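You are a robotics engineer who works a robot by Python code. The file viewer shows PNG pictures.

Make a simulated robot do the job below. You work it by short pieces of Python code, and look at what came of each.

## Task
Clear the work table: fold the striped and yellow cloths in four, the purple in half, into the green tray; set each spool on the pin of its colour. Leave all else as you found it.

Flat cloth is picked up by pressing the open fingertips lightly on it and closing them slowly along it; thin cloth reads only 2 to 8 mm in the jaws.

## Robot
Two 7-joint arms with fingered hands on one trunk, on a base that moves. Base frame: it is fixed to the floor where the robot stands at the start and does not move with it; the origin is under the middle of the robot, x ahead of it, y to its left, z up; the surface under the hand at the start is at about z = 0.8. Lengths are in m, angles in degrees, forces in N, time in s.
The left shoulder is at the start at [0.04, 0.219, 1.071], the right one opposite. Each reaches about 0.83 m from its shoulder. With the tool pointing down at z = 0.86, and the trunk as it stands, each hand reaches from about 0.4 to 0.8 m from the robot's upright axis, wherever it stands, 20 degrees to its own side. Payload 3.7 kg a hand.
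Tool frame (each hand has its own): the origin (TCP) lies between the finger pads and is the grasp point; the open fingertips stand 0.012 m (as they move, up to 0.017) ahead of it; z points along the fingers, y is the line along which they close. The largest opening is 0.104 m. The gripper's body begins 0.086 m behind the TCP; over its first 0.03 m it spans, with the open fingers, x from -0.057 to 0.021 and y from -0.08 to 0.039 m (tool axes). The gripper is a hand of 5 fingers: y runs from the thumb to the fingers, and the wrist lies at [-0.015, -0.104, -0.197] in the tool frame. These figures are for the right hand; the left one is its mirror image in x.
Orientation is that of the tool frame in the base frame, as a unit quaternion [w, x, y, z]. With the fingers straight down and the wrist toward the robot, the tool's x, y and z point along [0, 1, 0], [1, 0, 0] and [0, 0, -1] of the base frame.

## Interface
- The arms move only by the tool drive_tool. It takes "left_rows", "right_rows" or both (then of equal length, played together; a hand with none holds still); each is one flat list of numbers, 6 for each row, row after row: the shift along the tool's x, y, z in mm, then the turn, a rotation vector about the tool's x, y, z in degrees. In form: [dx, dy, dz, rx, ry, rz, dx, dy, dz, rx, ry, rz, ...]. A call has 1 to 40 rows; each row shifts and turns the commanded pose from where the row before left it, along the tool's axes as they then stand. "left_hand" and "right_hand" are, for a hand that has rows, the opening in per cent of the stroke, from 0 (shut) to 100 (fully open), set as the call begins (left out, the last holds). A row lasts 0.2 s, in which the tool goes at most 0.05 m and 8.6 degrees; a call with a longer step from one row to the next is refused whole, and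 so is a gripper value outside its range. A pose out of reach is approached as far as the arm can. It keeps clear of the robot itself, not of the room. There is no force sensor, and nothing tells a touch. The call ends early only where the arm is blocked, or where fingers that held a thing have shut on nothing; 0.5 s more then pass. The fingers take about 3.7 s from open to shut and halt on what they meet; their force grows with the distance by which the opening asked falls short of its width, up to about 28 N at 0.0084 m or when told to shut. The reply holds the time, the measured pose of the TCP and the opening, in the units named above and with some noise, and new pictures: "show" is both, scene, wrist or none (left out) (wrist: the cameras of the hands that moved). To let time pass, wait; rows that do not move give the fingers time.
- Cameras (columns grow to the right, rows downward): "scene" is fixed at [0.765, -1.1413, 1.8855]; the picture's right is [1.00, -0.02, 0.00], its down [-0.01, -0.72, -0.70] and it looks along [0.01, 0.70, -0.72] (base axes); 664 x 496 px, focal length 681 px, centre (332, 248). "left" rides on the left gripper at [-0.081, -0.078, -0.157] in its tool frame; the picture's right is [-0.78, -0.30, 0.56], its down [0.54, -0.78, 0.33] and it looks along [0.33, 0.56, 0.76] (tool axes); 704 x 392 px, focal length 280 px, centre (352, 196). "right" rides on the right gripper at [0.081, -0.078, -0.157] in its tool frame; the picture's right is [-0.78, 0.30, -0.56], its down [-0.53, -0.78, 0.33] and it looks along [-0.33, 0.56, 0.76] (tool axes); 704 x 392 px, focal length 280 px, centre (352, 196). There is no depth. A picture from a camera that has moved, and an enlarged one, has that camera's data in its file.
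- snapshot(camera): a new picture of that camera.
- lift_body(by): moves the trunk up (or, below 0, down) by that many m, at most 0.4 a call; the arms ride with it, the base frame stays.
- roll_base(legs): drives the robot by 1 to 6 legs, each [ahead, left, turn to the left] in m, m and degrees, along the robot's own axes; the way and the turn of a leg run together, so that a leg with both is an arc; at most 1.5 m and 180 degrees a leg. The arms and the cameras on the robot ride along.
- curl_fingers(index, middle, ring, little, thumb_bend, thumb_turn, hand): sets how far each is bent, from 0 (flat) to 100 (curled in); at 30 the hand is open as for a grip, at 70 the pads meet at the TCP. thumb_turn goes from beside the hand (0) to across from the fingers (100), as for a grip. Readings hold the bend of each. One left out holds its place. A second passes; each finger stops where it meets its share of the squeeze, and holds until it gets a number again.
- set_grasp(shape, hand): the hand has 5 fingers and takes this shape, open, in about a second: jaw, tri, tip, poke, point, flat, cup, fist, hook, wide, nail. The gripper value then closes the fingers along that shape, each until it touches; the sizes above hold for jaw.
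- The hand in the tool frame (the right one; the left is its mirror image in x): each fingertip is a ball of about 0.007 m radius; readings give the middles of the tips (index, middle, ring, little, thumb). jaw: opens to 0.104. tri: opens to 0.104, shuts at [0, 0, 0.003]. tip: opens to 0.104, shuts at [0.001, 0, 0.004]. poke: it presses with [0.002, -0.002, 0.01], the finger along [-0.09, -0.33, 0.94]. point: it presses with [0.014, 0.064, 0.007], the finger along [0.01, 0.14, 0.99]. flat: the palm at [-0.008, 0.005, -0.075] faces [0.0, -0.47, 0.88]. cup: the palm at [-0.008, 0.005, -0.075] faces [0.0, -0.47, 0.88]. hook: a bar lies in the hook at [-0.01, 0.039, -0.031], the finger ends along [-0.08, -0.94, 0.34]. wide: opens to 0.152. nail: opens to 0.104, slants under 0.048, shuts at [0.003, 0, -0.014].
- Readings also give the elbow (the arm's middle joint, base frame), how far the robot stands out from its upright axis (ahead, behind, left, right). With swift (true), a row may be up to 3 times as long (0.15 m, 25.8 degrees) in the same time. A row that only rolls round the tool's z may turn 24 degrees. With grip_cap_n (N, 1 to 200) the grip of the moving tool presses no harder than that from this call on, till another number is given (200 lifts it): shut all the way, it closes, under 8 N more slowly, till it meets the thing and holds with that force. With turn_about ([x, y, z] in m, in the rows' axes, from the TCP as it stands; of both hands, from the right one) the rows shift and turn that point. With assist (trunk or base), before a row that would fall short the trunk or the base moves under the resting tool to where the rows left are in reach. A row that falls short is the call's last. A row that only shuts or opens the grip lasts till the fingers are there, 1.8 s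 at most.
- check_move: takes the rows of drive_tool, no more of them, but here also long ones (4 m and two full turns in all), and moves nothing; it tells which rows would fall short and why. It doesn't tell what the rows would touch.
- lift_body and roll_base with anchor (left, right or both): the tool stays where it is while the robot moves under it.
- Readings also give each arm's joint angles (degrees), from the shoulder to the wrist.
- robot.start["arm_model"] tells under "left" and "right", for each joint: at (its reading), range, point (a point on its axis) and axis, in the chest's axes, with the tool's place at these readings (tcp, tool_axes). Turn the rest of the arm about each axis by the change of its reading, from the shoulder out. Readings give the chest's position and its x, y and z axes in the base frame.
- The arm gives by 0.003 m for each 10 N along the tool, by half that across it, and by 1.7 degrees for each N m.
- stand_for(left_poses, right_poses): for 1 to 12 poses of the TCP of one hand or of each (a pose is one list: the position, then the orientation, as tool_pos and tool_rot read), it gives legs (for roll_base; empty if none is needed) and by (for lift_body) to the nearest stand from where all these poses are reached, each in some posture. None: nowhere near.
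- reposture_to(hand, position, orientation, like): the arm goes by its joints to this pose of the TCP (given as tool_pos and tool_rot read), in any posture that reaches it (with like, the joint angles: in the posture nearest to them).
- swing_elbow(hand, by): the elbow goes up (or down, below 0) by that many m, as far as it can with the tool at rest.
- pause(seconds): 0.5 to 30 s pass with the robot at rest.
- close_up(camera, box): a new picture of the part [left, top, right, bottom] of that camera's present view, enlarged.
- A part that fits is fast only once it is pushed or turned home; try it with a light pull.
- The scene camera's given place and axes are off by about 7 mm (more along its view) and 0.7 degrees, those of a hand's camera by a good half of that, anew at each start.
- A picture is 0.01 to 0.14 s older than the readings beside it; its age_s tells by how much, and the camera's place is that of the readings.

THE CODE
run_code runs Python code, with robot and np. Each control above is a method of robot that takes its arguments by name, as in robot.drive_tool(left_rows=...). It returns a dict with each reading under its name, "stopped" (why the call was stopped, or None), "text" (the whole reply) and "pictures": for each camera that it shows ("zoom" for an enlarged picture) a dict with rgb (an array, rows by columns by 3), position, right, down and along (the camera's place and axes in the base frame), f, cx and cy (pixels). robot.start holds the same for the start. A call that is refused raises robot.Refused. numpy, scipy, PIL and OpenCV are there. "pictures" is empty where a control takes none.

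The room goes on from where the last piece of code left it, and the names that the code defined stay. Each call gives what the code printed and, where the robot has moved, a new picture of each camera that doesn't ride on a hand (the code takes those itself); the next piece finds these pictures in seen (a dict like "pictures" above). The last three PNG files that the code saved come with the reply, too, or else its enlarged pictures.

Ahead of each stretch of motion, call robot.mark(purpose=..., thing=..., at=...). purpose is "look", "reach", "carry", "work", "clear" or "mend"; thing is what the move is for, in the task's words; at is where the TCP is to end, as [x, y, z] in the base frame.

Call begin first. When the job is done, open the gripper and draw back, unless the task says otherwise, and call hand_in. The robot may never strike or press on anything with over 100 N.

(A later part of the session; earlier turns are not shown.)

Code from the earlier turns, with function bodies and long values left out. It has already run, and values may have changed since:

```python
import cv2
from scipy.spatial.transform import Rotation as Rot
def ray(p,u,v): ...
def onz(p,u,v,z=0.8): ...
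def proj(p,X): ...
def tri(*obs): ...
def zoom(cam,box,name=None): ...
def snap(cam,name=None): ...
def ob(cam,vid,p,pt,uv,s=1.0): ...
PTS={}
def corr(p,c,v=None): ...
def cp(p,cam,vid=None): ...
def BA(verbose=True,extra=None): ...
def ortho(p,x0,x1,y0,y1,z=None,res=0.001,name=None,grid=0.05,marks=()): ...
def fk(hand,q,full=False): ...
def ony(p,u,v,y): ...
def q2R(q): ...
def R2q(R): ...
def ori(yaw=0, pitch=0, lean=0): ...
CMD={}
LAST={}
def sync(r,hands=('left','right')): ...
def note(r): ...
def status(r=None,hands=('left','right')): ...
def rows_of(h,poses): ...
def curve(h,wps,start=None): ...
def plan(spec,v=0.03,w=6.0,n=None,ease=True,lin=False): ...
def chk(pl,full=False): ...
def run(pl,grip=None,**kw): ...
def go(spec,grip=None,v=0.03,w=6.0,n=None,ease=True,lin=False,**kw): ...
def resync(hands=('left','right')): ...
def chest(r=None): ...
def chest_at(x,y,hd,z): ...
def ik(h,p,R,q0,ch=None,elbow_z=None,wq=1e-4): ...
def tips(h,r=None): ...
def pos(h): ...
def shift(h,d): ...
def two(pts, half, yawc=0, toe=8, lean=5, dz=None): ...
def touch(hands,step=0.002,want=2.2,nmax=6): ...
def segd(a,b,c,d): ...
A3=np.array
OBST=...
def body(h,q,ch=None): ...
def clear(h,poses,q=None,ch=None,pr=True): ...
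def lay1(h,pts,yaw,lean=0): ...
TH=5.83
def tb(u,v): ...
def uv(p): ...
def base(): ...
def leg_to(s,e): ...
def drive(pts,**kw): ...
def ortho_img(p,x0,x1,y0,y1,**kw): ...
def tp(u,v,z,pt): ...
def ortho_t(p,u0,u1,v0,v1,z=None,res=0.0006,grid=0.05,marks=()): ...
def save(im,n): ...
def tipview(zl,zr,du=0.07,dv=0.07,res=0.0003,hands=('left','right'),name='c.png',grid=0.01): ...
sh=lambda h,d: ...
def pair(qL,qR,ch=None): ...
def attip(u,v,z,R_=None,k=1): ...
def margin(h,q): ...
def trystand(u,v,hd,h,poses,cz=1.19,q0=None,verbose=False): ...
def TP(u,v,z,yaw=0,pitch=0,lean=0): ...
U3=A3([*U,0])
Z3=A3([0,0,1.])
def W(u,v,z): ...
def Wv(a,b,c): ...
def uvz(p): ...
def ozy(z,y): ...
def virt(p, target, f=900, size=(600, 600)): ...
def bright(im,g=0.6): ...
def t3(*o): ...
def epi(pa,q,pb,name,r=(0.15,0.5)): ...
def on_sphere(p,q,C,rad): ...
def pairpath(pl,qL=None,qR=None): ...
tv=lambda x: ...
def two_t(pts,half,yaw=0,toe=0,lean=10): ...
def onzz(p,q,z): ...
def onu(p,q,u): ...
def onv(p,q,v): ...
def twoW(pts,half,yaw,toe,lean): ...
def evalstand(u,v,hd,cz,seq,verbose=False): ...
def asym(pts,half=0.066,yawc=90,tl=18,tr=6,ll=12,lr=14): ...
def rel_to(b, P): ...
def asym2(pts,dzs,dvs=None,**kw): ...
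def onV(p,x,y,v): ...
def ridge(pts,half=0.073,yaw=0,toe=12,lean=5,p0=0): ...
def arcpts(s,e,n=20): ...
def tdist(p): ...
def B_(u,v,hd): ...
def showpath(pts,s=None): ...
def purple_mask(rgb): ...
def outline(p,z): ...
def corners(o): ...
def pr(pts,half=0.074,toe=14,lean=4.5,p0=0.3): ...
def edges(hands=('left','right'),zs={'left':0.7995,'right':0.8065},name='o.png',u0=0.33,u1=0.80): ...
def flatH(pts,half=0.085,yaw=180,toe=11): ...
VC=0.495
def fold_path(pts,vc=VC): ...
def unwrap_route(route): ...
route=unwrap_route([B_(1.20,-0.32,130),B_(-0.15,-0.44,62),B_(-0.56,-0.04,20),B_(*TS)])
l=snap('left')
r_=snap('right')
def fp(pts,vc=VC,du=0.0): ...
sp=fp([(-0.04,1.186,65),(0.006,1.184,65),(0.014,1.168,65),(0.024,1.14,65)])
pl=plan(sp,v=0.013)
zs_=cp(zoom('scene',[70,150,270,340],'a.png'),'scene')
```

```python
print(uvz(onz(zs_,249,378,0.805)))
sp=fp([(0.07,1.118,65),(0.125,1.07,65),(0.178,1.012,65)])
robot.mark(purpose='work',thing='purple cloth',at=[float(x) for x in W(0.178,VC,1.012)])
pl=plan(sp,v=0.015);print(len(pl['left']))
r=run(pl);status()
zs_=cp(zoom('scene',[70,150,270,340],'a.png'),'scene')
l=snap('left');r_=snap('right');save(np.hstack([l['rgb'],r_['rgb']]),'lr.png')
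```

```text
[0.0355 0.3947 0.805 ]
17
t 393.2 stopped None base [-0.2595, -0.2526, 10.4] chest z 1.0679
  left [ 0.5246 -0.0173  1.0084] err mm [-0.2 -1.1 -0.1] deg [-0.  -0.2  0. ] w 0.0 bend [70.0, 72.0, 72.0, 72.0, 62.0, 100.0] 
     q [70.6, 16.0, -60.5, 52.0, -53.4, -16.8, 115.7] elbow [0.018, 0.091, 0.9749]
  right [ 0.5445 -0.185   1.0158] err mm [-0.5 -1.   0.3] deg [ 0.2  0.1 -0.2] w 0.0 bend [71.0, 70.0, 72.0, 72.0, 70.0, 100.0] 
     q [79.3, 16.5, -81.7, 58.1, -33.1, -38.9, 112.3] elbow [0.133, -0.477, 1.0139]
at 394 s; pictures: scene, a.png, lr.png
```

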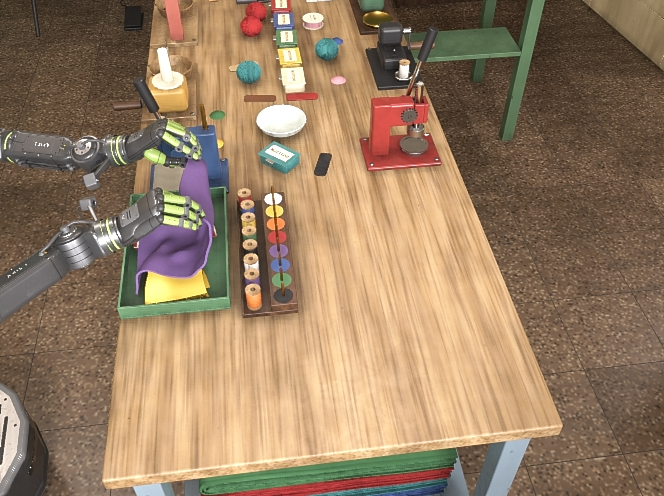

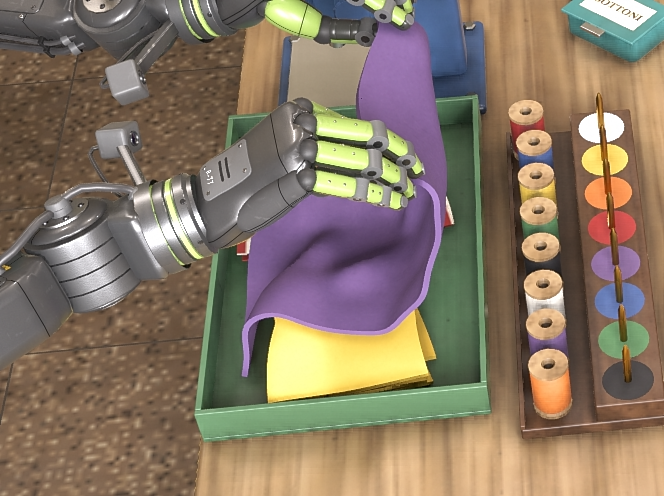

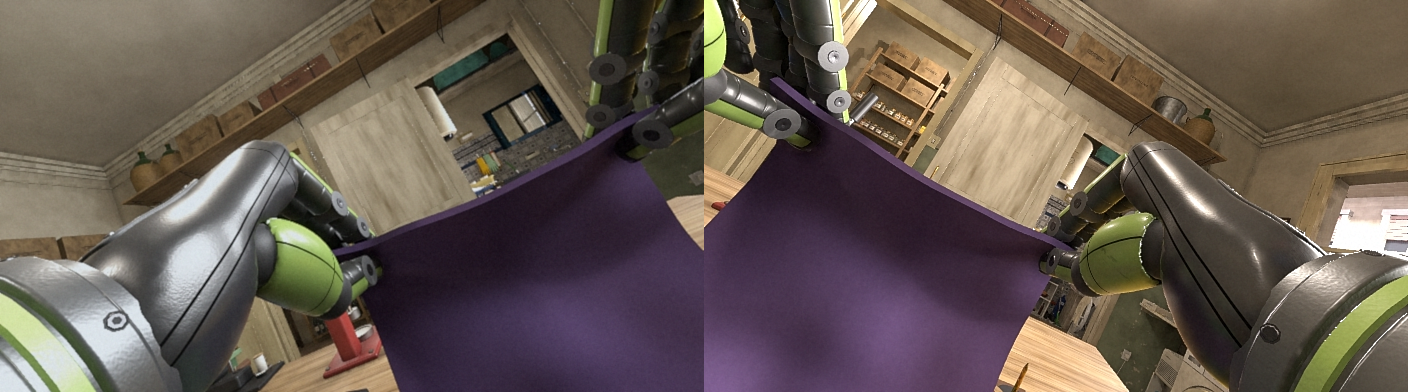

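```python
def prof(p,pts,v):
    P=A3([uvz(onV(p,x,y,v)) for x,y in pts]);s=np.concatenate([[0],np.cumsum(np.linalg.norm(np.diff(P,axis=0),axis=1))])
    for a,b in zip(P,s): print(a[[0,2]].round(3),round(b,3),end=' | ')
    print()
pts=[(247,377),(246,335),(256,317),(275,313),(300,322),(340,331),(380,330),(410,312),(428,280),(437,230),(432,195),(418,182)]
for v in(0.393,0.405): prof(zs_,pts,v)
zz=cp(zoom('scene',[120,215,235,305],'a.png'),'scene')
```

```text
[0.035 0.808] 0.0 | [0.043 0.857] 0.049 | [0.055 0.876] 0.071 | [0.069 0.878] 0.086 | [0.086 0.866] 0.107 | [0.114 0.851] 0.138 | [0.144 0.848] 0.168 | [0.169 0.866] 0.199 | [0.187 0.899] 0.237 | [0.2   0.951] 0.29 | [0.201 0.987] 0.326 | [0.192 1.   ] 0.342 | 
[0.031 0.795] 0.0 | [0.04  0.844] 0.05 | [0.051 0.863] 0.072 | [0.066 0.865] 0.087 | [0.083 0.853] 0.108 | [0.111 0.838] 0.14 | [0.142 0.835] 0.17 | [0.167 0.853] 0.201 | [0.185 0.887] 0.24 | [0.198 0.939] 0.294 | [0.199 0.975] 0.33 | [0.191 0.989] 0.346 |
at 394 s; pictures: a.png
```

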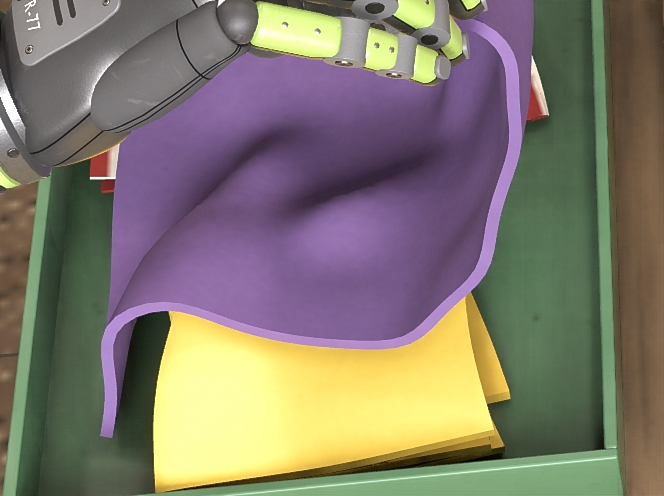

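```python
def fp2(pts,vc=VC):
    sp=fp([p[:3] for p in pts],vc)
    for h,s in(('left',-0.5),('right',0.5)): sp[h]=[(p+s*Z3*q[3],R) for (p,R),q in zip(sp[h],pts)]
    return sp
sp=fp2([(0.186,1.05,65,0.008),(0.183,1.085,65,0.016)])
pl=plan(sp,v=0.014);chk(pl);clear('left',pl['left'])
robot.mark(purpose='mend',thing='purple cloth',at=[float(x) for x in W(0.183,VC,1.085)])
r=run(pl);status()
zz=cp(zoom('scene',[115,190,235,305],'a.png'),'scene')
```

```text
check: every row is in reach
left fingertips at the last pose, as now bent (base frame): [[0.533, -0.024, 1.074], [0.532, -0.005, 1.07], [0.532, 0.011, 1.07], [0.521, 0.027, 1.078], [0.524, -0.02, 1.059]]
right fingertips at the last pose, as now bent (base frame): [[0.549, -0.176, 1.095], [0.559, -0.193, 1.096], [0.554, -0.211, 1.092], [0.551, -0.229, 1.099], [0.547, -0.185, 1.082]]
left min clearance (np.float64(0.055), 'palm', 'lever', 4) lowest 0.919 ik err 0.0 end q [ 81.  17. -69.  51. -35. -17. 108.] elbow [0.029 0.098 1.026]
t 395.7 stopped None base [-0.2595, -0.2526, 10.4] chest z 1.0673
  left [ 0.5292 -0.0165  1.0737] err mm [-0.6 -0.8  0.2] deg [-0.  -0.   0.2] w 0.0 bend [70.0, 72.0, 72.0, 72.0, 62.0, 100.0] 
     q [80.4, 17.3, -68.4, 52.1, -32.8, -17.9, 104.9] elbow [0.0271, 0.099, 1.0241]
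  right [ 0.5493 -0.1842  1.0963] err mm [-0.6 -0.7 -0.2] deg [ 0.1  0.1 -0.1] w 0.0 bend [71.0, 70.0, 72.0, 72.0, 70.0, 100.0] 
     q [88.6, 16.4, -83.2, 57.8, -19.0, -37.0, 103.4] elbow [0.138, -0.4757, 1.063]
at 396 s; pictures: scene, a.png
```

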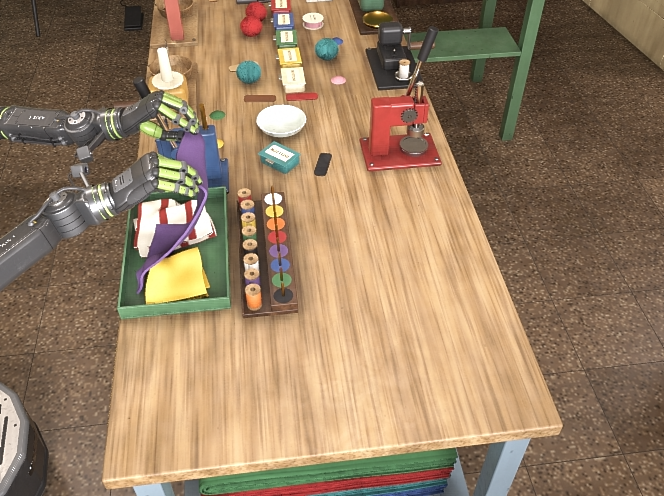

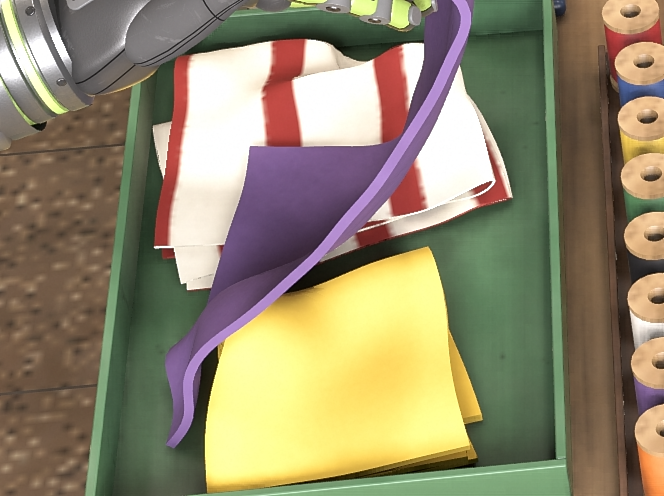

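```python
for z in(0.815,0.825): print('left corner',uvz(onz(zz,250,147,z)).round(4),'side',uvz(onz(zz,380,146,z)).round(4),'edge',uvz(onz(zz,213,283,z)).round(4))
for v in(0.393,0.385): prof(zz,[(172,445),(188,400),(192,365),(230,325),(290,280),(350,225),(410,160),(450,70),(462,10)],v)
for z in(0.825,0.84): print('yellow edge',[uvz(onz(zz,*q,z)).round(3) for q in[(206,485),(208,400),(222,345),(428,248),(466,452)]])
print('tray far wall',[uvz(onz(zz,*q,0.83)).round(3) for q in[(555,460),(545,40)]],'near',[uvz(onz(zz,*q,0.83)).round(3) for q in[(98,470),(140,100)]])
```

```text
left corner [0.064  0.5922 0.815 ] side [0.1311 0.5846 0.815 ] edge [0.0504 0.4953 0.815 ]
left corner [0.0663 0.5814 0.825 ] side [0.1328 0.5738 0.825 ] edge [0.0528 0.4854 0.825 ]
[0.036 0.812] 0.0 | [0.05  0.842] 0.033 | [0.056 0.866] 0.058 | [0.078 0.89 ] 0.09 | [0.109 0.916] 0.131 | [0.14  0.947] 0.175 | [0.172 0.984] 0.223 | [0.196 1.034] 0.279 | [0.205 1.067] 0.313 | 
[0.039 0.821] 0.0 | [0.052 0.851] 0.033 | [0.058 0.875] 0.057 | [0.079 0.899] 0.089 | [0.11  0.924] 0.129 | [0.142 0.955] 0.174 | [0.173 0.991] 0.221 | [0.196 1.041] 0.276 | [0.206 1.074] 0.31 | 
yellow edge [array([0.057, 0.355, 0.825]), array([0.055, 0.408, 0.825]), array([0.059, 0.443, 0.825]), array([0.158, 0.497, 0.825]), array([0.176, 0.36 , 0.825])]
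yellow edge [array([0.06 , 0.342, 0.84 ]), array([0.058, 0.394, 0.84 ]), array([0.063, 0.429, 0.84 ]), array([0.16 , 0.482, 0.84 ]), array([0.178, 0.347, 0.84 ])]
tray far wall [array([0.218, 0.345, 0.83 ]), array([0.219, 0.64 , 0.83 ])] near [array([0.008, 0.366, 0.83 ]), array([0.009, 0.619, 0.83 ])]
at 396 s; pictures: none, as the robot has not moved
```

```python
def fp3(pts,vc=VC):
    sp=fp([p[:3] for p in pts],vc)
    for h,s in(('left',-0.5),('right',0.5)): sp[h]=[(p+s*Z3*q[3]+s*U3*q[4],R) for (p,R),q in zip(sp[h],pts)]
    return sp
sp=fp3([(0.125,1.135,65,0.012,0.004),(0.065,1.172,65,0.008,0.008),(0.036,1.183,65,0.006,0.012)])
pl=plan(sp,v=0.017);clear('left',pl['left'])
robot.mark(purpose='mend',thing='purple cloth',at=[float(x) for x in W(0.036,VC,1.183)])
r=run(pl);status()
zz=cp(zoom('scene',[105,190,225,305],'a.png'),'scene')
```

```text
left min clearance (np.float64(0.056), 'palm', 'lever', 0) lowest 0.968 ik err 0.0 end q [ 96.  40. -80.  99.   2. -45.  89.] elbow [-0.044  0.203  1.096]
t 399.9 stopped None base [-0.2595, -0.2526, 10.4] chest z 1.068
  left [ 0.376  -0.0314  1.1766] err mm [-1.6 -0.1  0.1] deg [-0.1  0.1 -0. ] w 0.0 bend [70.0, 72.0, 72.0, 72.0, 62.0, 100.0] 
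     q [96.2, 40.9, -80.5, 99.9, 2.0, -45.0, 89.0] elbow [-0.0481, 0.2029, 1.0989]
  right [ 0.4091 -0.1985  1.1895] err mm [-0.6 -0.6  0. ] deg [ 0.1  0.1 -0. ] w 0.0 bend [71.0, 70.0, 72.0, 72.0, 70.0, 100.0] 
     q [98.8, 30.1, -81.5, 97.2, 1.4, -62.5, 87.5] elbow [0.1219, -0.5511, 1.115]
at 401 s; pictures: scene, a.png
```

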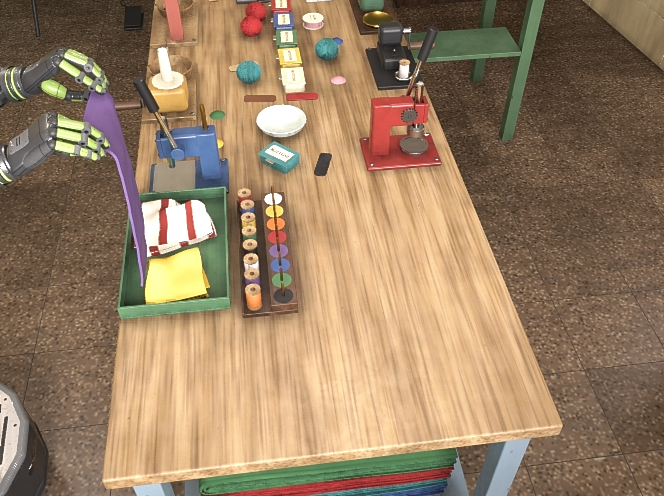

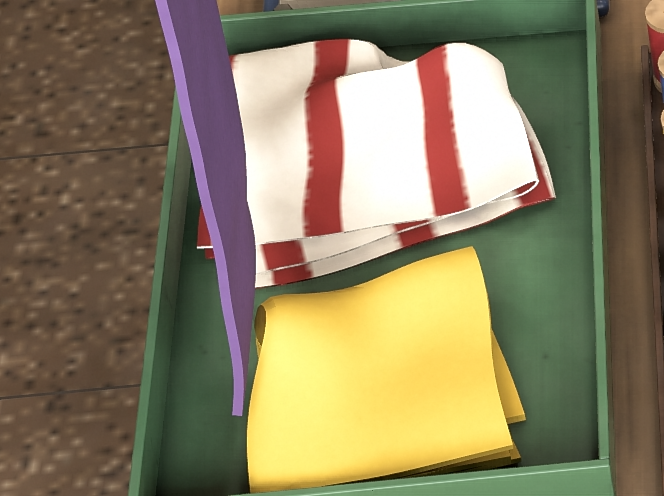

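```python
print([uvz(onV(zz,237,414,v)).round(4) for v in(0.385,0.393)])
sp=fp3([(0.052,1.169,65,0.012,0.012),(0.094,1.148,65,0.014,0.012),(0.138,1.113,65,0.014,0.012),(0.168,1.07,65,0.014,0.010),(0.180,1.02,65,0.012,0.008)])
pl=plan(sp,v=0.016);clear('left',pl['left']);print(len(pl['left']))
robot.mark(purpose='work',thing='purple cloth',at=[float(x) for x in W(0.18,VC,1.02)])
r=run(pl);status()
zz=cp(zoom('scene',[115,190,235,305],'a.png'),'scene')
```

```text
[array([0.0525, 0.385 , 0.8412]), array([0.0504, 0.393 , 0.8324])]
left min clearance (np.float64(0.057), 'palm', 'lever', 17) lowest 0.919 ik err 0.0 end q [ 72.  16. -63.  51. -53. -17. 118.] elbow [0.02  0.093 0.979]
19
t 405.1 stopped None base [-0.2595, -0.2526, 10.4] chest z 1.0671
  left [ 0.5219 -0.0173  1.0103] err mm [-0.9 -0.9 -0.2] deg [ 0.  -0.1  0.1] w 0.0 bend [70.0, 72.0, 72.0, 72.0, 62.0, 100.0] 
     q [72.4, 17.5, -65.1, 53.6, -50.2, -18.9, 116.7] elbow [0.0171, 0.0991, 0.9831]
  right [ 0.5504 -0.1845  1.029 ] err mm [-0.5 -1.1 -0.5] deg [ 0.3  0.  -0.1] w 0.0 bend [71.0, 70.0, 72.0, 72.0, 70.0, 100.0] 
     q [81.7, 15.9, -83.3, 56.5, -30.8, -37.9, 112.5] elbow [0.1352, -0.4731, 1.0251]
at 406 s; pictures: scene, a.png
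```

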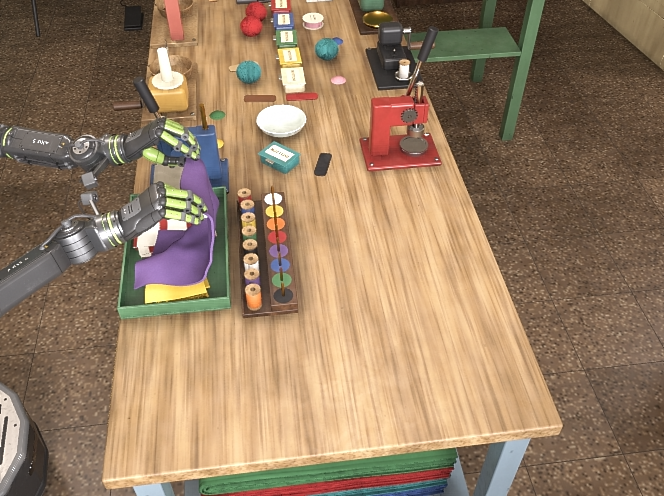

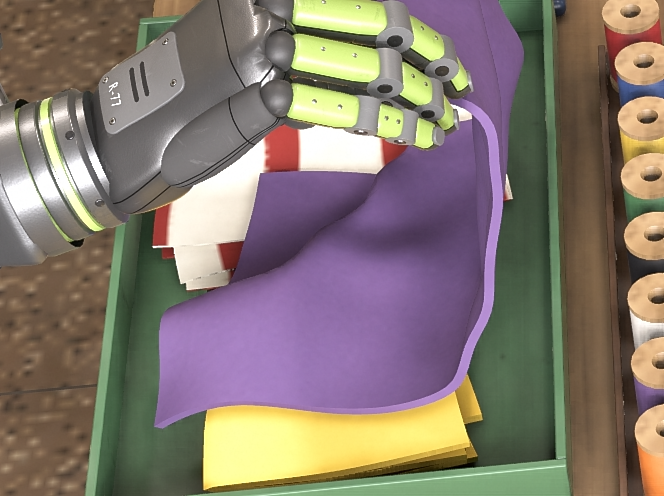

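```python
prof(zz,[(157,427),(215,400),(300,408),(400,406),(450,388),(470,345),(487,290),(495,200),(490,125),(465,103)],0.39)
print('left corner',uvz(onz(zz,260,172,0.822)),'hang left',uvz(onV(zz,524,75,0.595)))
sp=fp3([(0.178,0.995,65,0.012,0.0),(0.155,0.955,62,0.012,-0.008),(0.118,0.912,58,0.010,-0.016),(0.082,0.884,55,0.008,-0.022)],vc=0.492)
pl=plan(sp,v=0.015);chk(pl);pairpath(pl);clear('left',pl['left']);print(len(pl['left']))
robot.mark(purpose='work',thing='purple cloth',at=[float(x) for x in W(0.075,VC,0.88)])
r=run(pl);status()
zz=cp(zoom('scene',[115,190,235,305],'a.png'),'scene')
l=snap('left');r_=snap('right');save(np.hstack([l['rgb'],r_['rgb']]),'lr.png')
```

```text
[0.033 0.829] 0.0 | [0.062 0.844] 0.033 | [0.1   0.833] 0.072 | [0.146 0.828] 0.118 | [0.17  0.837] 0.144 | [0.183 0.866] 0.176 | [0.195 0.901] 0.213 | [0.206 0.958] 0.271 | [0.209 1.003] 0.316 | [0.2   1.017] 0.333 | 
left corner [0.0716 0.5652 0.822 ] hang left [0.2094 0.595  0.8468]
check: every row is in reach
left fingertips at the last pose, as now bent (base frame): [[0.444, -0.036, 0.877], [0.442, -0.017, 0.872], [0.442, -0.001, 0.872], [0.433, 0.016, 0.881], [0.433, -0.033, 0.863]]
right fingertips at the last pose, as now bent (base frame): [[0.438, -0.19, 0.89], [0.448, -0.207, 0.89], [0.442, -0.225, 0.886], [0.441, -0.243, 0.895], [0.434, -0.199, 0.878]]
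pair (np.float64(0.023), 'cam', 'cam', 2) [ 60.  28. -72.  75. -37. -31. 108.] [ 69.  27. -87.  86. -27. -56. 108.]
left min clearance (np.float64(0.058), 'palm', 'lever', 0) lowest 0.848 ik err 0.0 end q [ 60.  28. -72.  75. -37. -31. 108.] elbow [-0.033  0.148  0.93 ]
16
t 409.9 stopped None base [-0.2595, -0.2526, 10.4] chest z 1.0681
  left [ 0.4406 -0.0292  0.8774] err mm [ 0.  -1.4  0.9] deg [-0.  -0.2  0. ] w 0.0 bend [70.0, 72.0, 72.0, 72.0, 62.0, 100.0] 
     q [59.1, 28.2, -70.2, 75.7, -37.7, -30.3, 106.7] elbow [-0.037, 0.1449, 0.927]
  right [ 0.4376 -0.1989  0.8913] err mm [-1.2 -1.  -0.2] deg [ 0.   0.2 -0.1] w 0.0 bend [71.0, 70.0, 72.0, 72.0, 70.0, 100.0] 
     q [68.2, 27.5, -86.2, 86.6, -27.0, -56.3, 106.7] elbow [0.1101, -0.5401, 0.9619]
at 410 s; pictures: scene, a.png, lr.png
```

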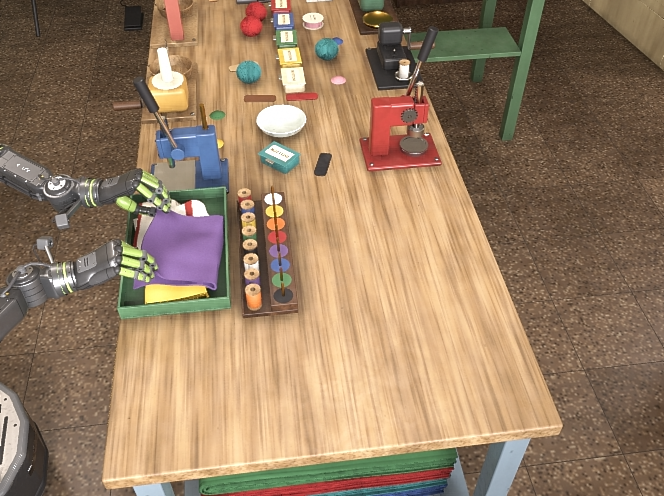

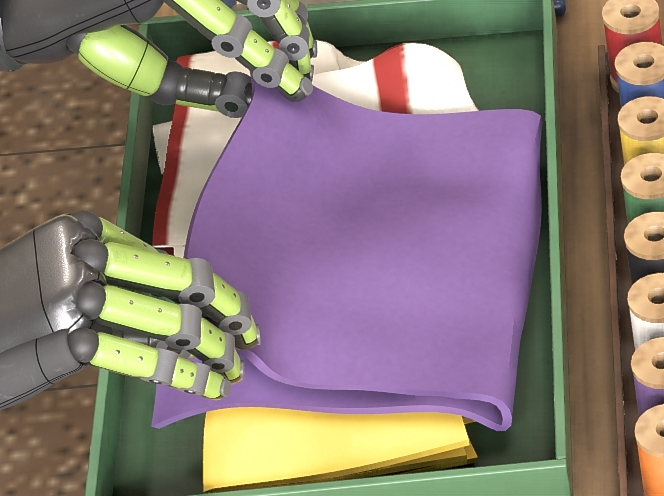

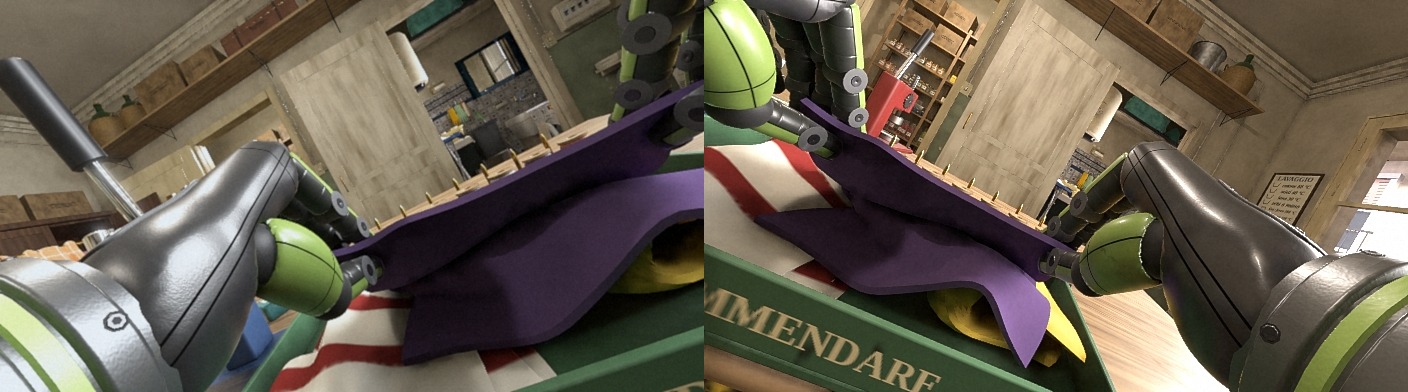

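```python
robot.mark(purpose='clear',thing='purple cloth',at=[float(x) for x in W(-0.03,VC,0.93)])
sp0={h:[shift(h,[0,0,0.002])] for h in CMD}
r=go(sp0,n=4,grip={'left':38,'right':38})
sp=fp3([(0.045,0.89,53,0.008,-0.022),(0.0,0.905,46,0.006,-0.015),(-0.035,0.94,36,0.004,-0.008)],vc=0.492)
pl=plan(sp,v=0.016);chk(pl);pairpath(pl)
r=run(pl);status()
zz=cp(zoom('scene',[115,190,235,305],'a.png'),'scene')
l=snap('left');r_=snap('right');save(np.hstack([l['rgb'],r_['rgb']]),'lr.png')
```

```text
check: every row is in reach
left fingertips at the last pose, as now bent (base frame): [[0.341, -0.046, 0.948], [0.341, -0.029, 0.945], [0.339, -0.012, 0.946], [0.334, 0.005, 0.954], [0.296, -0.044, 0.915]]
right fingertips at the last pose, as now bent (base frame): [[0.351, -0.201, 0.959], [0.355, -0.217, 0.956], [0.356, -0.235, 0.957], [0.354, -0.251, 0.965], [0.308, -0.212, 0.926]]
pair (np.float64(0.022), 'cam', 'cam', 8) [ 75.  45. -80. 111.  14. -54.  82.] [ 77.  34. -81. 114.  10. -76.  89.]
t 415.4 stopped None base [-0.2595, -0.2526, 10.4] chest z 1.0678
  left [ 0.3172 -0.0416  0.9339] err mm [-0.  -1.2 -0.6] deg [-0.1  0.   0.3] w 0.0392 bend [55.0, 55.0, 55.0, 55.0, 56.0, 100.0] 
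     q [75.8, 45.2, -80.1, 111.6, 13.2, -54.4, 82.6] elbow [-0.071, 0.2181, 1.0139]
  right [ 0.3279 -0.2095  0.9459] err mm [-1.5 -0.4  0.4] deg [0.  0.2 0.1] w 0.0388 bend [55.0, 55.0, 55.0, 55.0, 55.0, 100.0] 
     q [76.9, 34.3, -80.1, 114.5, 9.7, -76.6, 88.0] elbow [0.1129, -0.5741, 1.0101]
at 415 s; pictures: scene, a.png, lr.png
```

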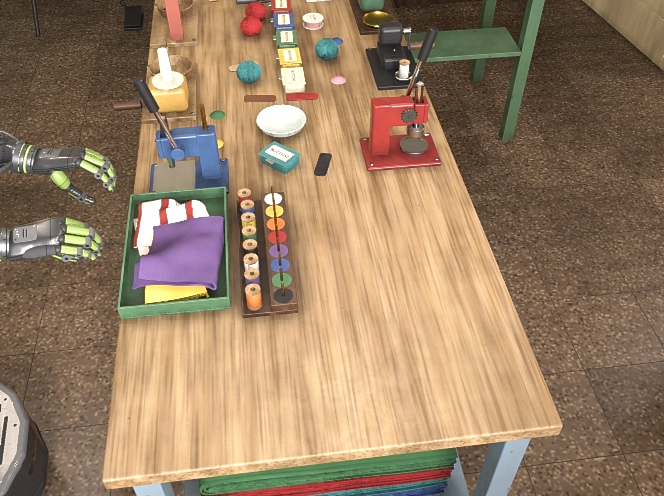

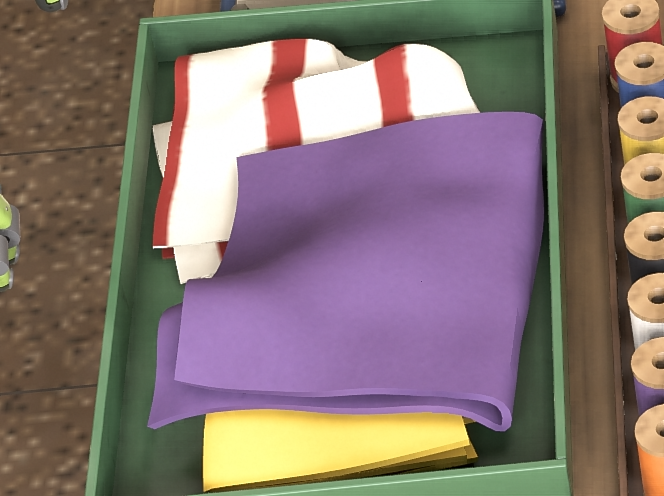

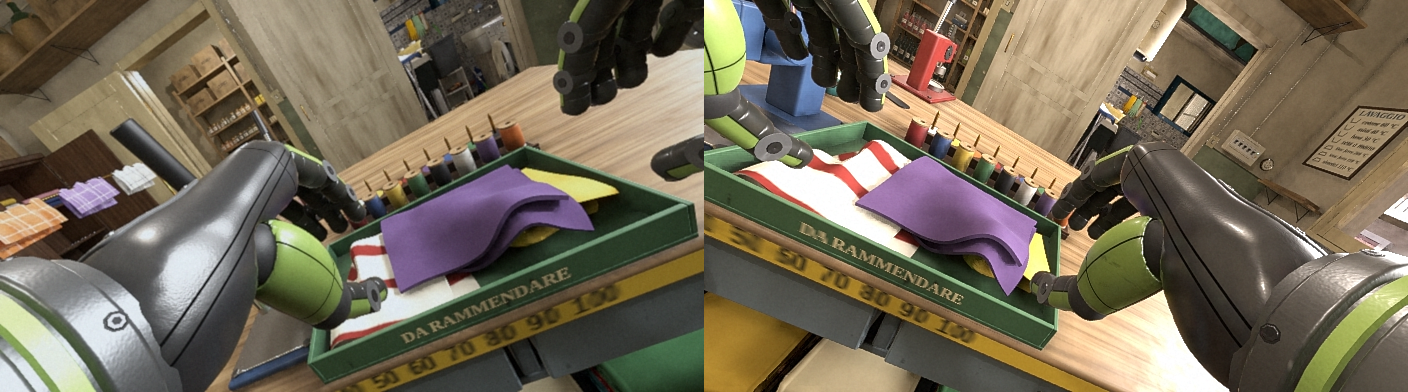

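```python
COL=['red','blue','yellow','green','black','white','purple','orange'];PIN=['white','yellow','orange','red','purple','blue','green','black']
for c_ in COL: print(c_,uvz(PTS['sp_'+c_]).round(4),'->',uvz(PTS['tip_'+c_]).round(4))
ZR1=cp(zoom('scene',[228,180,308,255],'a.png'),'scene');ZR2=cp(zoom('scene',[228,245,308,320],'b.png'),'scene')
zh=cp(zoom('right',[0,0,260,200],'c.png'),'right')
print(LAST['left_fingertips'])
```

```text
red [0.2669 0.6281 0.8561] -> [0.331  0.5035 0.8684]
blue [0.2724 0.5877 0.8561] -> [0.3308 0.4196 0.8685]
yellow [0.2721 0.5452 0.8561] -> [0.331  0.5875 0.8684]
green [0.2722 0.5037 0.856 ] -> [0.3307 0.3774 0.8685]
black [0.272  0.4614 0.8562] -> [0.3308 0.3352 0.8684]
white [0.2719 0.4192 0.8561] -> [0.3311 0.6299 0.8684]
purple [0.2715 0.3773 0.8561] -> [0.331  0.4616 0.8685]
orange [0.2715 0.3349 0.8561] -> [0.3312 0.5455 0.8684]
[[-0.0063, 0.0268, 0.0048], [0.0117, 0.0271, 0.0041], [0.0279, 0.027, -0.0004], [0.0438, 0.0293, -0.0117], [-0.0006, -0.0278, 0.0022]]
at 415 s; pictures: a.png, b.png, c.png
```

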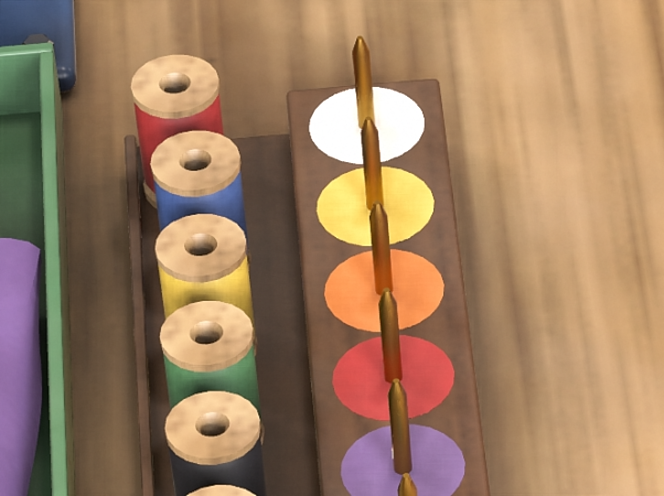

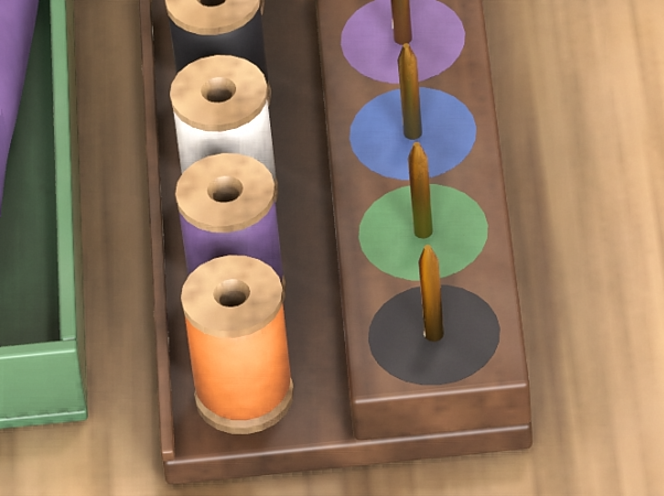

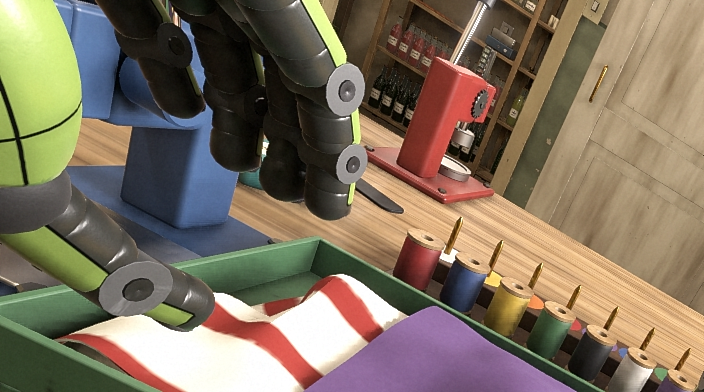

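```python
RL=q2R(LAST['left_tool_rot']);pL=pos('left')
def ontoolx(p,x,y,xt,R=RL,p0=pL):
    o,d=ray(p,x,y);o=R.inv().apply(o-p0);d=R.inv().apply(d);return (o+d*(xt-o[0])/d[0]).round(4)
print('tip centre',ontoolx(zh,329,197,-0.0063))
for q in[(352,205),(363,160),(362,85),(335,35),(305,0)]: print('index outer',ontoolx(zh,*q,-0.0063))
for q in[(305,195),(303,150),(295,100),(255,45)]: print('index inner',ontoolx(zh,*q,-0.0063))
print('thumb centre',ontoolx(zh,190,302,0))
for q in[(185,330),(110,312),(0,240)]: print('thumb outer',ontoolx(zh,*q,0))
for q in[(205,282),(150,255),(72,195)]: print('thumb inner',ontoolx(zh,*q,0))
top=onz(ZR2,232,293,0.856);print(uvz(top),np.linalg.norm(onz(ZR2,181,293,0.856)-onz(ZR2,283,293,0.856)),'hole',np.linalg.norm(onz(ZR2,214,293,0.856)-onz(ZR2,250,293,0.856)))
print('bottom front',uvz(onV(ZR2,245,433,uv(top)[1]-0.0155)))
print('block',[uvz(onz(ZR2,*q,0.829)).round(4) for q in[(352,401),(528,386),(318,5)]])
print('lip',[uvz(onz(ZR2,*q,0.815)).round(4) for q in[(170,455),(146,5)]])
```

```text
tip centre [-0.0063  0.046   0.0101]
index outer [-0.0063  0.0546  0.0205]
index outer [-0.0063  0.0669  0.0075]
index outer [-0.0063  0.077  -0.0179]
index outer [-0.0063  0.0717 -0.0375]
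index outer [-0.0063  0.0644 -0.0505]
index inner [-0.0063  0.0372  0.0026]
index inner [-0.0063  0.0436 -0.0117]
index inner [-0.0063  0.048  -0.0273]
index inner [-0.0063  0.0424 -0.0468]
thumb centre [ 0.     -0.0116  0.0125]
thumb outer [ 0.     -0.0182  0.0195]
thumb outer [ 0.     -0.029  -0.0023]
thumb outer [ 0.     -0.0336 -0.0338]
thumb inner [ 0.     -0.0043  0.0103]
thumb inner [ 0.     -0.0116 -0.0088]
thumb inner [ 0.     -0.0163 -0.0338]
[0.2715 0.3356 0.856 ] 0.030426176048047253 hole 0.010738650282707634
bottom front [0.271  0.3201 0.8089]
block [array([0.3041, 0.3119, 0.829 ]), array([0.357 , 0.3111, 0.829 ]), array([0.3046, 0.4794, 0.829 ])]
lip [array([0.2484, 0.3094, 0.815 ]), array([0.2484, 0.5003, 0.815 ])]
at 415 s; pictures: none, as the robot has not moved
```

```python
zh=cp(zoom('scene',[40,135,125,210],'c.png'),'scene')
# rectify onto the index finger's plane in the tool frame
ys=np.arange(-0.08,0.08,0.0003);zs=np.arange(-0.11,0.03,0.0003);Y,Zt=np.meshgrid(ys,zs)
Pw=pL+[0,0,0.0035]+RL.apply(np.stack([np.full_like(Y,-0.005),Y,Zt],-1).reshape(-1,3)).reshape(*Y.shape,3)
q=proj(zh,Pw).astype(np.float32);g=cv2.remap(np.ascontiguousarray(zh['rgb']),q[...,0]-.5,q[...,1]-.5,cv2.INTER_CUBIC)
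for y in np.arange(-0.08,0.08,0.01):
    k=int(round((y+0.08)/0.0003));g[:,k]=g[:,k]*0.5+100;cv2.putText(g,'%d'%round(y*1000),(k+2,10),0,0.35,(0,255,255),1)
for z in np.arange(-0.11,0.03,0.01):
    k=int(round((z+0.11)/0.0003));g[k]=g[k]*0.5+100;cv2.putText(g,'%d'%round(z*1000),(2,k-2),0,0.35,(0,255,255),1)
for t in A3(LAST['left_fingertips'])[[0,4]]: cv2.circle(g,(int((t[1]+0.08)/0.0003),int((t[2]+0.11)/0.0003)),23,(255,0,0),1)
save(cv2.resize(g,None,fx=1.5,fy=1.5),'o.png')
```

```text
Traceback (most recent call last):
  File "code157", line 9, in <module>
    k=int(round((z+0.11)/0.0003));g[k]=g[k]*0.5+100;cv2.putText(g,'%d'%round(z*1000),(2,k-2),0,0.35,(0,255,255),1)
                                       ~^^^
IndexError: index 467 is out of bounds for axis 0 with size 467
at 415 s; pictures: c.png
```

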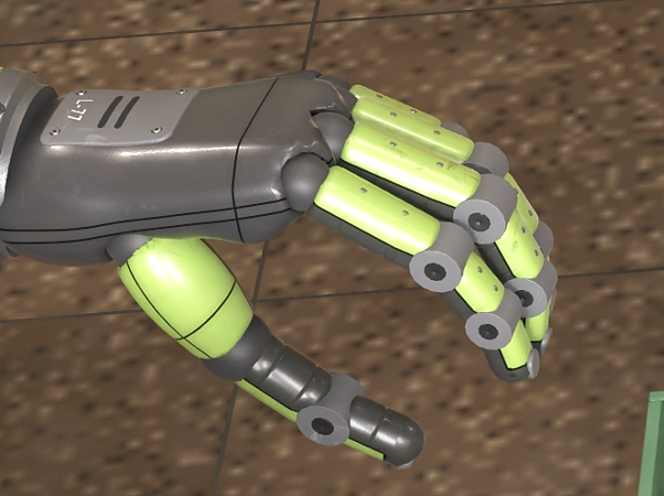

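```python
for t in A3(LAST['left_fingertips'])[[0,4]]: cv2.circle(g,(int((t[1]+0.08)/0.0003),int((t[2]+0.11)/0.0003)),23,(255,0,0),1)
save(cv2.resize(g,None,fx=1.5,fy=1.5),'o.png')
```

```text
at 415 s; pictures: o.png
```

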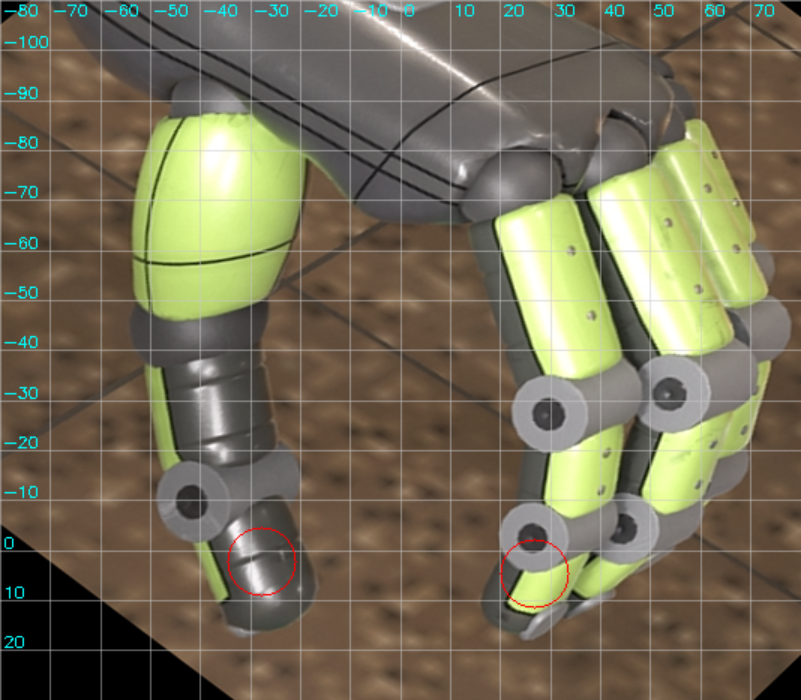

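```python
ORDER=['white','blue','yellow','orange','black','purple','green','red']
def test_stand(u,v,hd,cz,yaw,verbose=False):
    ch=chest_at(*tb(u,v),TH+hd,cz);q=A3(LAST['right_joint angles']);em=0;mm=99;cl=(9,);e3=[];zl=9
    for c_ in ORDER:
        for p in [PTS['sp_'+c_]*[1,1,0]+[0,0,z] for z in(0.92,0.85)]+[PTS['tip_'+c_]*[1,1,0]+[0,0,z] for z in(0.925,0.872)]:
            q,e,el=ik('right',p,ori(TH+yaw,0,0),q,ch);em=max(em,e);mm=min(mm,margin('right',q));e3.append(q[3])
            for n,(a,b,r_) in body('right',q,ch).items():
                if n in('upper','fore'): zl=min(zl,a[2]-r_,b[2]-r_)
                for m,(c1,d,r2) in OBST.items(): cl=min(cl,(round(segd(a,b,c1,d)-r_-r2,3),n,m,c_))
            if verbose: print(c_,q.round(0),uvz(el).round(2))
    return round(em,4),round(mm),cl,round(min(e3)),round(max(e3)),round(zl,3)
for st in [(-0.35,0.50,20,1.07,12),(-0.35,0.56,15,1.07,12),(-0.35,0.50,25,1.07,15),(-0.35,0.45,30,1.07,15),(-0.35,0.50,25,1.15,15),(-0.35,0.62,10,1.07,10)]: print(st,test_stand(*st))
```

```text
(-0.35, 0.5, 20, 1.07, 12) (np.float64(0.0), 30, (np.float64(0.041), 'cam', 'rod', 'red'), 58, 103, np.float64(0.957))
(-0.35, 0.56, 15, 1.07, 12) (np.float64(0.0), 32, (np.float64(0.041), 'cam', 'rod', 'red'), 62, 98, np.float64(0.955))
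(-0.35, 0.5, 25, 1.07, 15) (np.float64(0.0), 31, (np.float64(0.042), 'cam', 'lever', 'red'), 66, 106, np.float64(0.964))
(-0.35, 0.45, 30, 1.07, 15) (np.float64(0.0), 29, (np.float64(0.042), 'cam', 'lever', 'red'), 63, 110, np.float64(0.965))
(-0.35, 0.5, 25, 1.15, 15) (np.float64(0.0), 38, (np.float64(0.042), 'cam', 'lever', 'red'), 64, 106, np.float64(0.995))
(-0.35, 0.62, 10, 1.07, 10) (np.float64(0.0), 32, (np.float64(0.038), 'cam', 'rod', 'red'), 63, 94, np.float64(0.951))
at 415 s; pictures: none, as the robot has not moved
```

```python
SS=(-0.35,0.54,18);YW=12
P=rel_to(SS,{'left':[(W(-0.09,0.89,0.96),ori(TH+18,15,0))],'right':[(W(0.225,0.42,0.965),ori(TH+YW,0,0))]})
for h in P: print(h,uvz(P[h][0][0]).round(3))
pl=plan(P,v=0.03,w=6.5);chk(pl);pairpath(pl);clear('left',pl['left']);clear('right',pl['right']);print(len(pl['left']));showpath([B_(*SS)])
```

```text
left [-0.292  0.704  0.96 ]
right [-0.095  0.174  0.965]
check: left hand would fall short: row 9, 10, 11, 12, 13 (row 9: joint 4 at its end (1 is at the shoulder); short by 0.013 m and 1.0 degrees; the last pose is in reach with the trunk moved by -0.1 m; with assist the robot looks for a place from which the rows are in reach)
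left fingertips at the last pose, as now bent (base frame): [[0.072, 0.058, 0.963], [0.069, 0.075, 0.963], [0.065, 0.091, 0.967], [0.061, 0.106, 0.979], [0.018, 0.054, 0.949]]
right fingertips at the last pose, as now bent (base frame): [[0.32, -0.44, 0.96], [0.321, -0.457, 0.96], [0.323, -0.474, 0.964], [0.326, -0.488, 0.976], [0.266, -0.451, 0.961]]
pair (np.float64(0.037), 'cam', 'cam', 0) [  39.   49.   -2.  144.   58. -115.   44.] [ 89.  62. -71. 110.  67. -84.  52.]
left min clearance (np.float64(0.165), 'palm', 'lever', 0) lowest 0.824 ik err 0.0465 end q [  39.   49.   -2.  144.   58. -115.   44.] elbow [-0.158  0.229  0.917]
right min clearance (np.float64(0.347), 'palm', 'lever', 0) lowest 0.954 ik err 0.0 end q [ 89.  62. -71. 110.  67. -84.  52.] elbow [ 0.031 -0.7    1.074]
13
[0.2943, 0.0598, 13.43] min/max table dist 0.35 0.612 min y -0.25
at 415 s; pictures: scene
```

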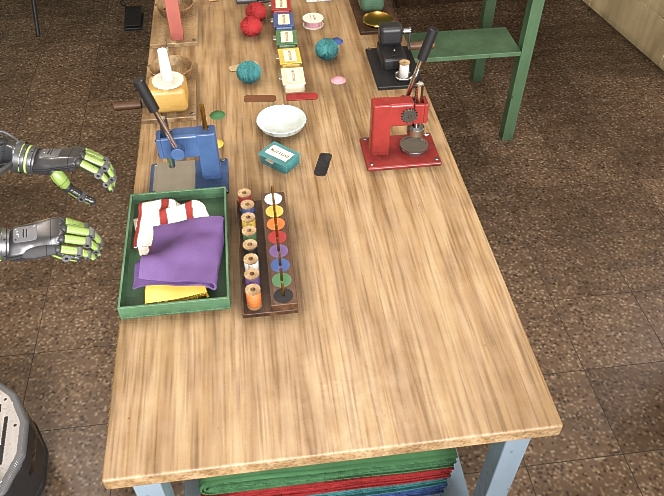

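```python
S=cp(snap('scene'),'scene');print('crank end',[uvz(onz(S,113,106,z)).round(3) for z in(0.83,0.87,0.91)])
for pp,yw,pt in [((-0.20,1.0,0.85),30,15),((-0.16,0.95,0.85),20,15),((-0.13,0.92,0.87),18,20)]:
    P=rel_to(SS,{'left':[(W(*pp),ori(TH+yw,pt,0))],'right':[(W(0.225,0.42,0.965),ori(TH+YW,0,0))]})
    pl=plan(P,v=0.03,w=6.5);print(pp,chk(pl)['text'][:0]);clear('left',pl['left']);print(len(pl['left']))
```

```text
crank end [array([-0.068,  1.054,  0.83 ]), array([-0.054,  0.993,  0.87 ]), array([-0.04 ,  0.931,  0.91 ])]
check: left hand would fall short: row 11, 12, 13, 14, 15, 16, 17, 18 (row 11: joint 4 at its end (1 is at the shoulder); short by 0.025 m and 2.0 degrees; the last pose is in reach with the trunk moved by 0.1 m; with assist the robot looks for a place from which the rows are in reach)
left fingertips at the last pose, as now bent (base frame): [[-0.023, 0.187, 0.853], [-0.029, 0.203, 0.853], [-0.037, 0.218, 0.857], [-0.043, 0.232, 0.869], [-0.074, 0.172, 0.839]]
right fingertips at the last pose, as now bent (base frame): [[0.32, -0.441, 0.96], [0.321, -0.458, 0.96], [0.323, -0.474, 0.964], [0.326, -0.488, 0.976], [0.266, -0.451, 0.961]]
(-0.2, 1.0, 0.85) 
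left min clearance (np.float64(0.164), 'palm', 'lever', 0) lowest 0.955 ik err 0.0421 end q [ -8. 141. -57. 144. -50. -41. 172.] elbow [-0.255  0.188  1.299]
19
check: left hand would fall short: row 10, 11, 12, 13, 14, 15, 16 (row 10: joint 4 at its end (1 is at the shoulder); short by 0.024 m and 2.0 degrees; the last pose is in reach with the trunk moved by 0.1 m; with assist the robot looks for a place from which the rows are in reach)
left fingertips at the last pose, as now bent (base frame): [[0.011, 0.127, 0.852], [0.007, 0.144, 0.852], [0.002, 0.16, 0.856], [-0.002, 0.175, 0.868], [-0.043, 0.122, 0.839]]
right fingertips at the last pose, as now bent (base frame): [[0.32, -0.44, 0.96], [0.322, -0.457, 0.96], [0.323, -0.474, 0.964], [0.326, -0.488, 0.976], [0.266, -0.451, 0.961]]
(-0.16, 0.95, 0.85) 
left min clearance (np.float64(0.165), 'palm', 'lever', 0) lowest 0.955 ik err 0.0522 end q [-15. 142. -44. 144. -50. -39. 172.] elbow [-0.221  0.188  1.296]
16
check: left hand would fall short: row 9, 10, 11, 12, 13, 14, 15 (row 9: joint 4 at its end (1 is at the shoulder); short by 0.01 m and 1.0 degrees; the last pose is in reach with the trunk moved by 0.15 m; with assist the robot looks for a place from which the rows are in reach)
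left fingertips at the last pose, as now bent (base frame): [[0.036, 0.093, 0.875], [0.033, 0.11, 0.875], [0.028, 0.126, 0.879], [0.024, 0.14, 0.891], [-0.016, 0.089, 0.857]]
right fingertips at the last pose, as now bent (base frame): [[0.32, -0.441, 0.96], [0.322, -0.458, 0.96], [0.323, -0.474, 0.964], [0.326, -0.488, 0.976], [0.266, -0.451, 0.961]]
(-0.13, 0.92, 0.87) 
left min clearance (np.float64(0.165), 'palm', 'lever', 0) lowest 0.955 ik err 0.073 end q [-16. 142. -35. 144. -47. -39. 172.] elbow [-0.214  0.184  1.298]
15
at 415 s; pictures: scene
```

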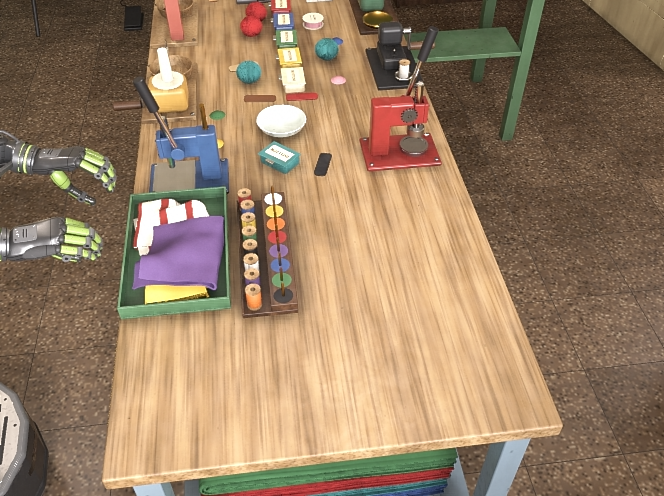

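```python
for st in [(-0.35,0.40,38,1.07,15),(-0.35,0.43,38,1.07,15),(-0.35,0.43,42,1.07,15)]: print(st,test_stand(*st))
SS=(-0.35,0.42,39);YW=14
P=rel_to(SS,{'left':[(W(-0.085,0.85,0.975),ori(TH+32,30,0))],'right':[(W(0.235,0.42,0.965),ori(TH+YW,0,0))]})
for h in P: print(h,uvz(P[h][0][0]).round(3))
pl=plan(P,v=0.035,w=6.5);chk(pl);pairpath(pl);clear('left',pl['left']);clear('right',pl['right']);print(len(pl['left']));showpath([B_(*SS)])
b0=base()
for p,hd in arcpts(b0,B_(*SS),5):
    Rr_=Rot.from_euler('z',hd-b0[2],degrees=True);print([uv(A3([*p,0])+Rr_.apply(P[h][0][0]-[b0[0],b0[1],0])).round(2).tolist() for h in P])
```

```text
(-0.35, 0.4, 38, 1.07, 15) (np.float64(0.0), 27, (np.float64(0.042), 'cam', 'lever', 'red'), 63, 115, np.float64(0.968))
(-0.35, 0.43, 38, 1.07, 15) (np.float64(0.0), 28, (np.float64(0.042), 'cam', 'lever', 'red'), 70, 115, np.float64(0.973))
(-0.35, 0.43, 42, 1.07, 15) (np.float64(0.0), 26, (np.float64(0.042), 'cam', 'lever', 'red'), 75, 118, np.float64(0.979))
left [-0.165  0.629  0.975]
right [-0.144  0.093  0.965]
check: every row is in reach
left fingertips at the last pose, as now bent (base frame): [[0.205, -0.007, 0.985], [0.204, 0.01, 0.985], [0.201, 0.026, 0.988], [0.195, 0.041, 1.0], [0.156, -0.004, 0.958]]
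right fingertips at the last pose, as now bent (base frame): [[0.281, -0.534, 0.96], [0.277, -0.551, 0.96], [0.272, -0.567, 0.964], [0.271, -0.581, 0.976], [0.226, -0.526, 0.961]]
pair (np.float64(0.038), 'cam', 'cam', 0) [ 85.  61. -78. 139.  30. -75.  76.] [ 87.  75. -67. 119.  64. -93.  64.]
left min clearance (np.float64(0.162), 'palm', 'lever', 0) lowest 0.956 ik err 0.0 end q [ 85.  61. -78. 139.  30. -75.  76.] elbow [-0.14   0.263  1.058]
right min clearance (np.float64(0.353), 'palm', 'lever', 0) lowest 0.954 ik err 0.0 end q [ 87.  75. -67. 119.  64. -93.  64.] elbow [-0.024 -0.739  1.071]
12
[0.2589, -0.1079, 34.43] min/max table dist 0.35 0.613 min y -0.26
[[-0.14, 0.67], [-0.05, 0.14]]
[[-0.12, 0.71], [0.03, 0.2]]
[[-0.1, 0.76], [0.11, 0.26]]
[[-0.09, 0.8], [0.18, 0.34]]
[[-0.08, 0.85], [0.24, 0.42]]
at 415 s; pictures: scene
```

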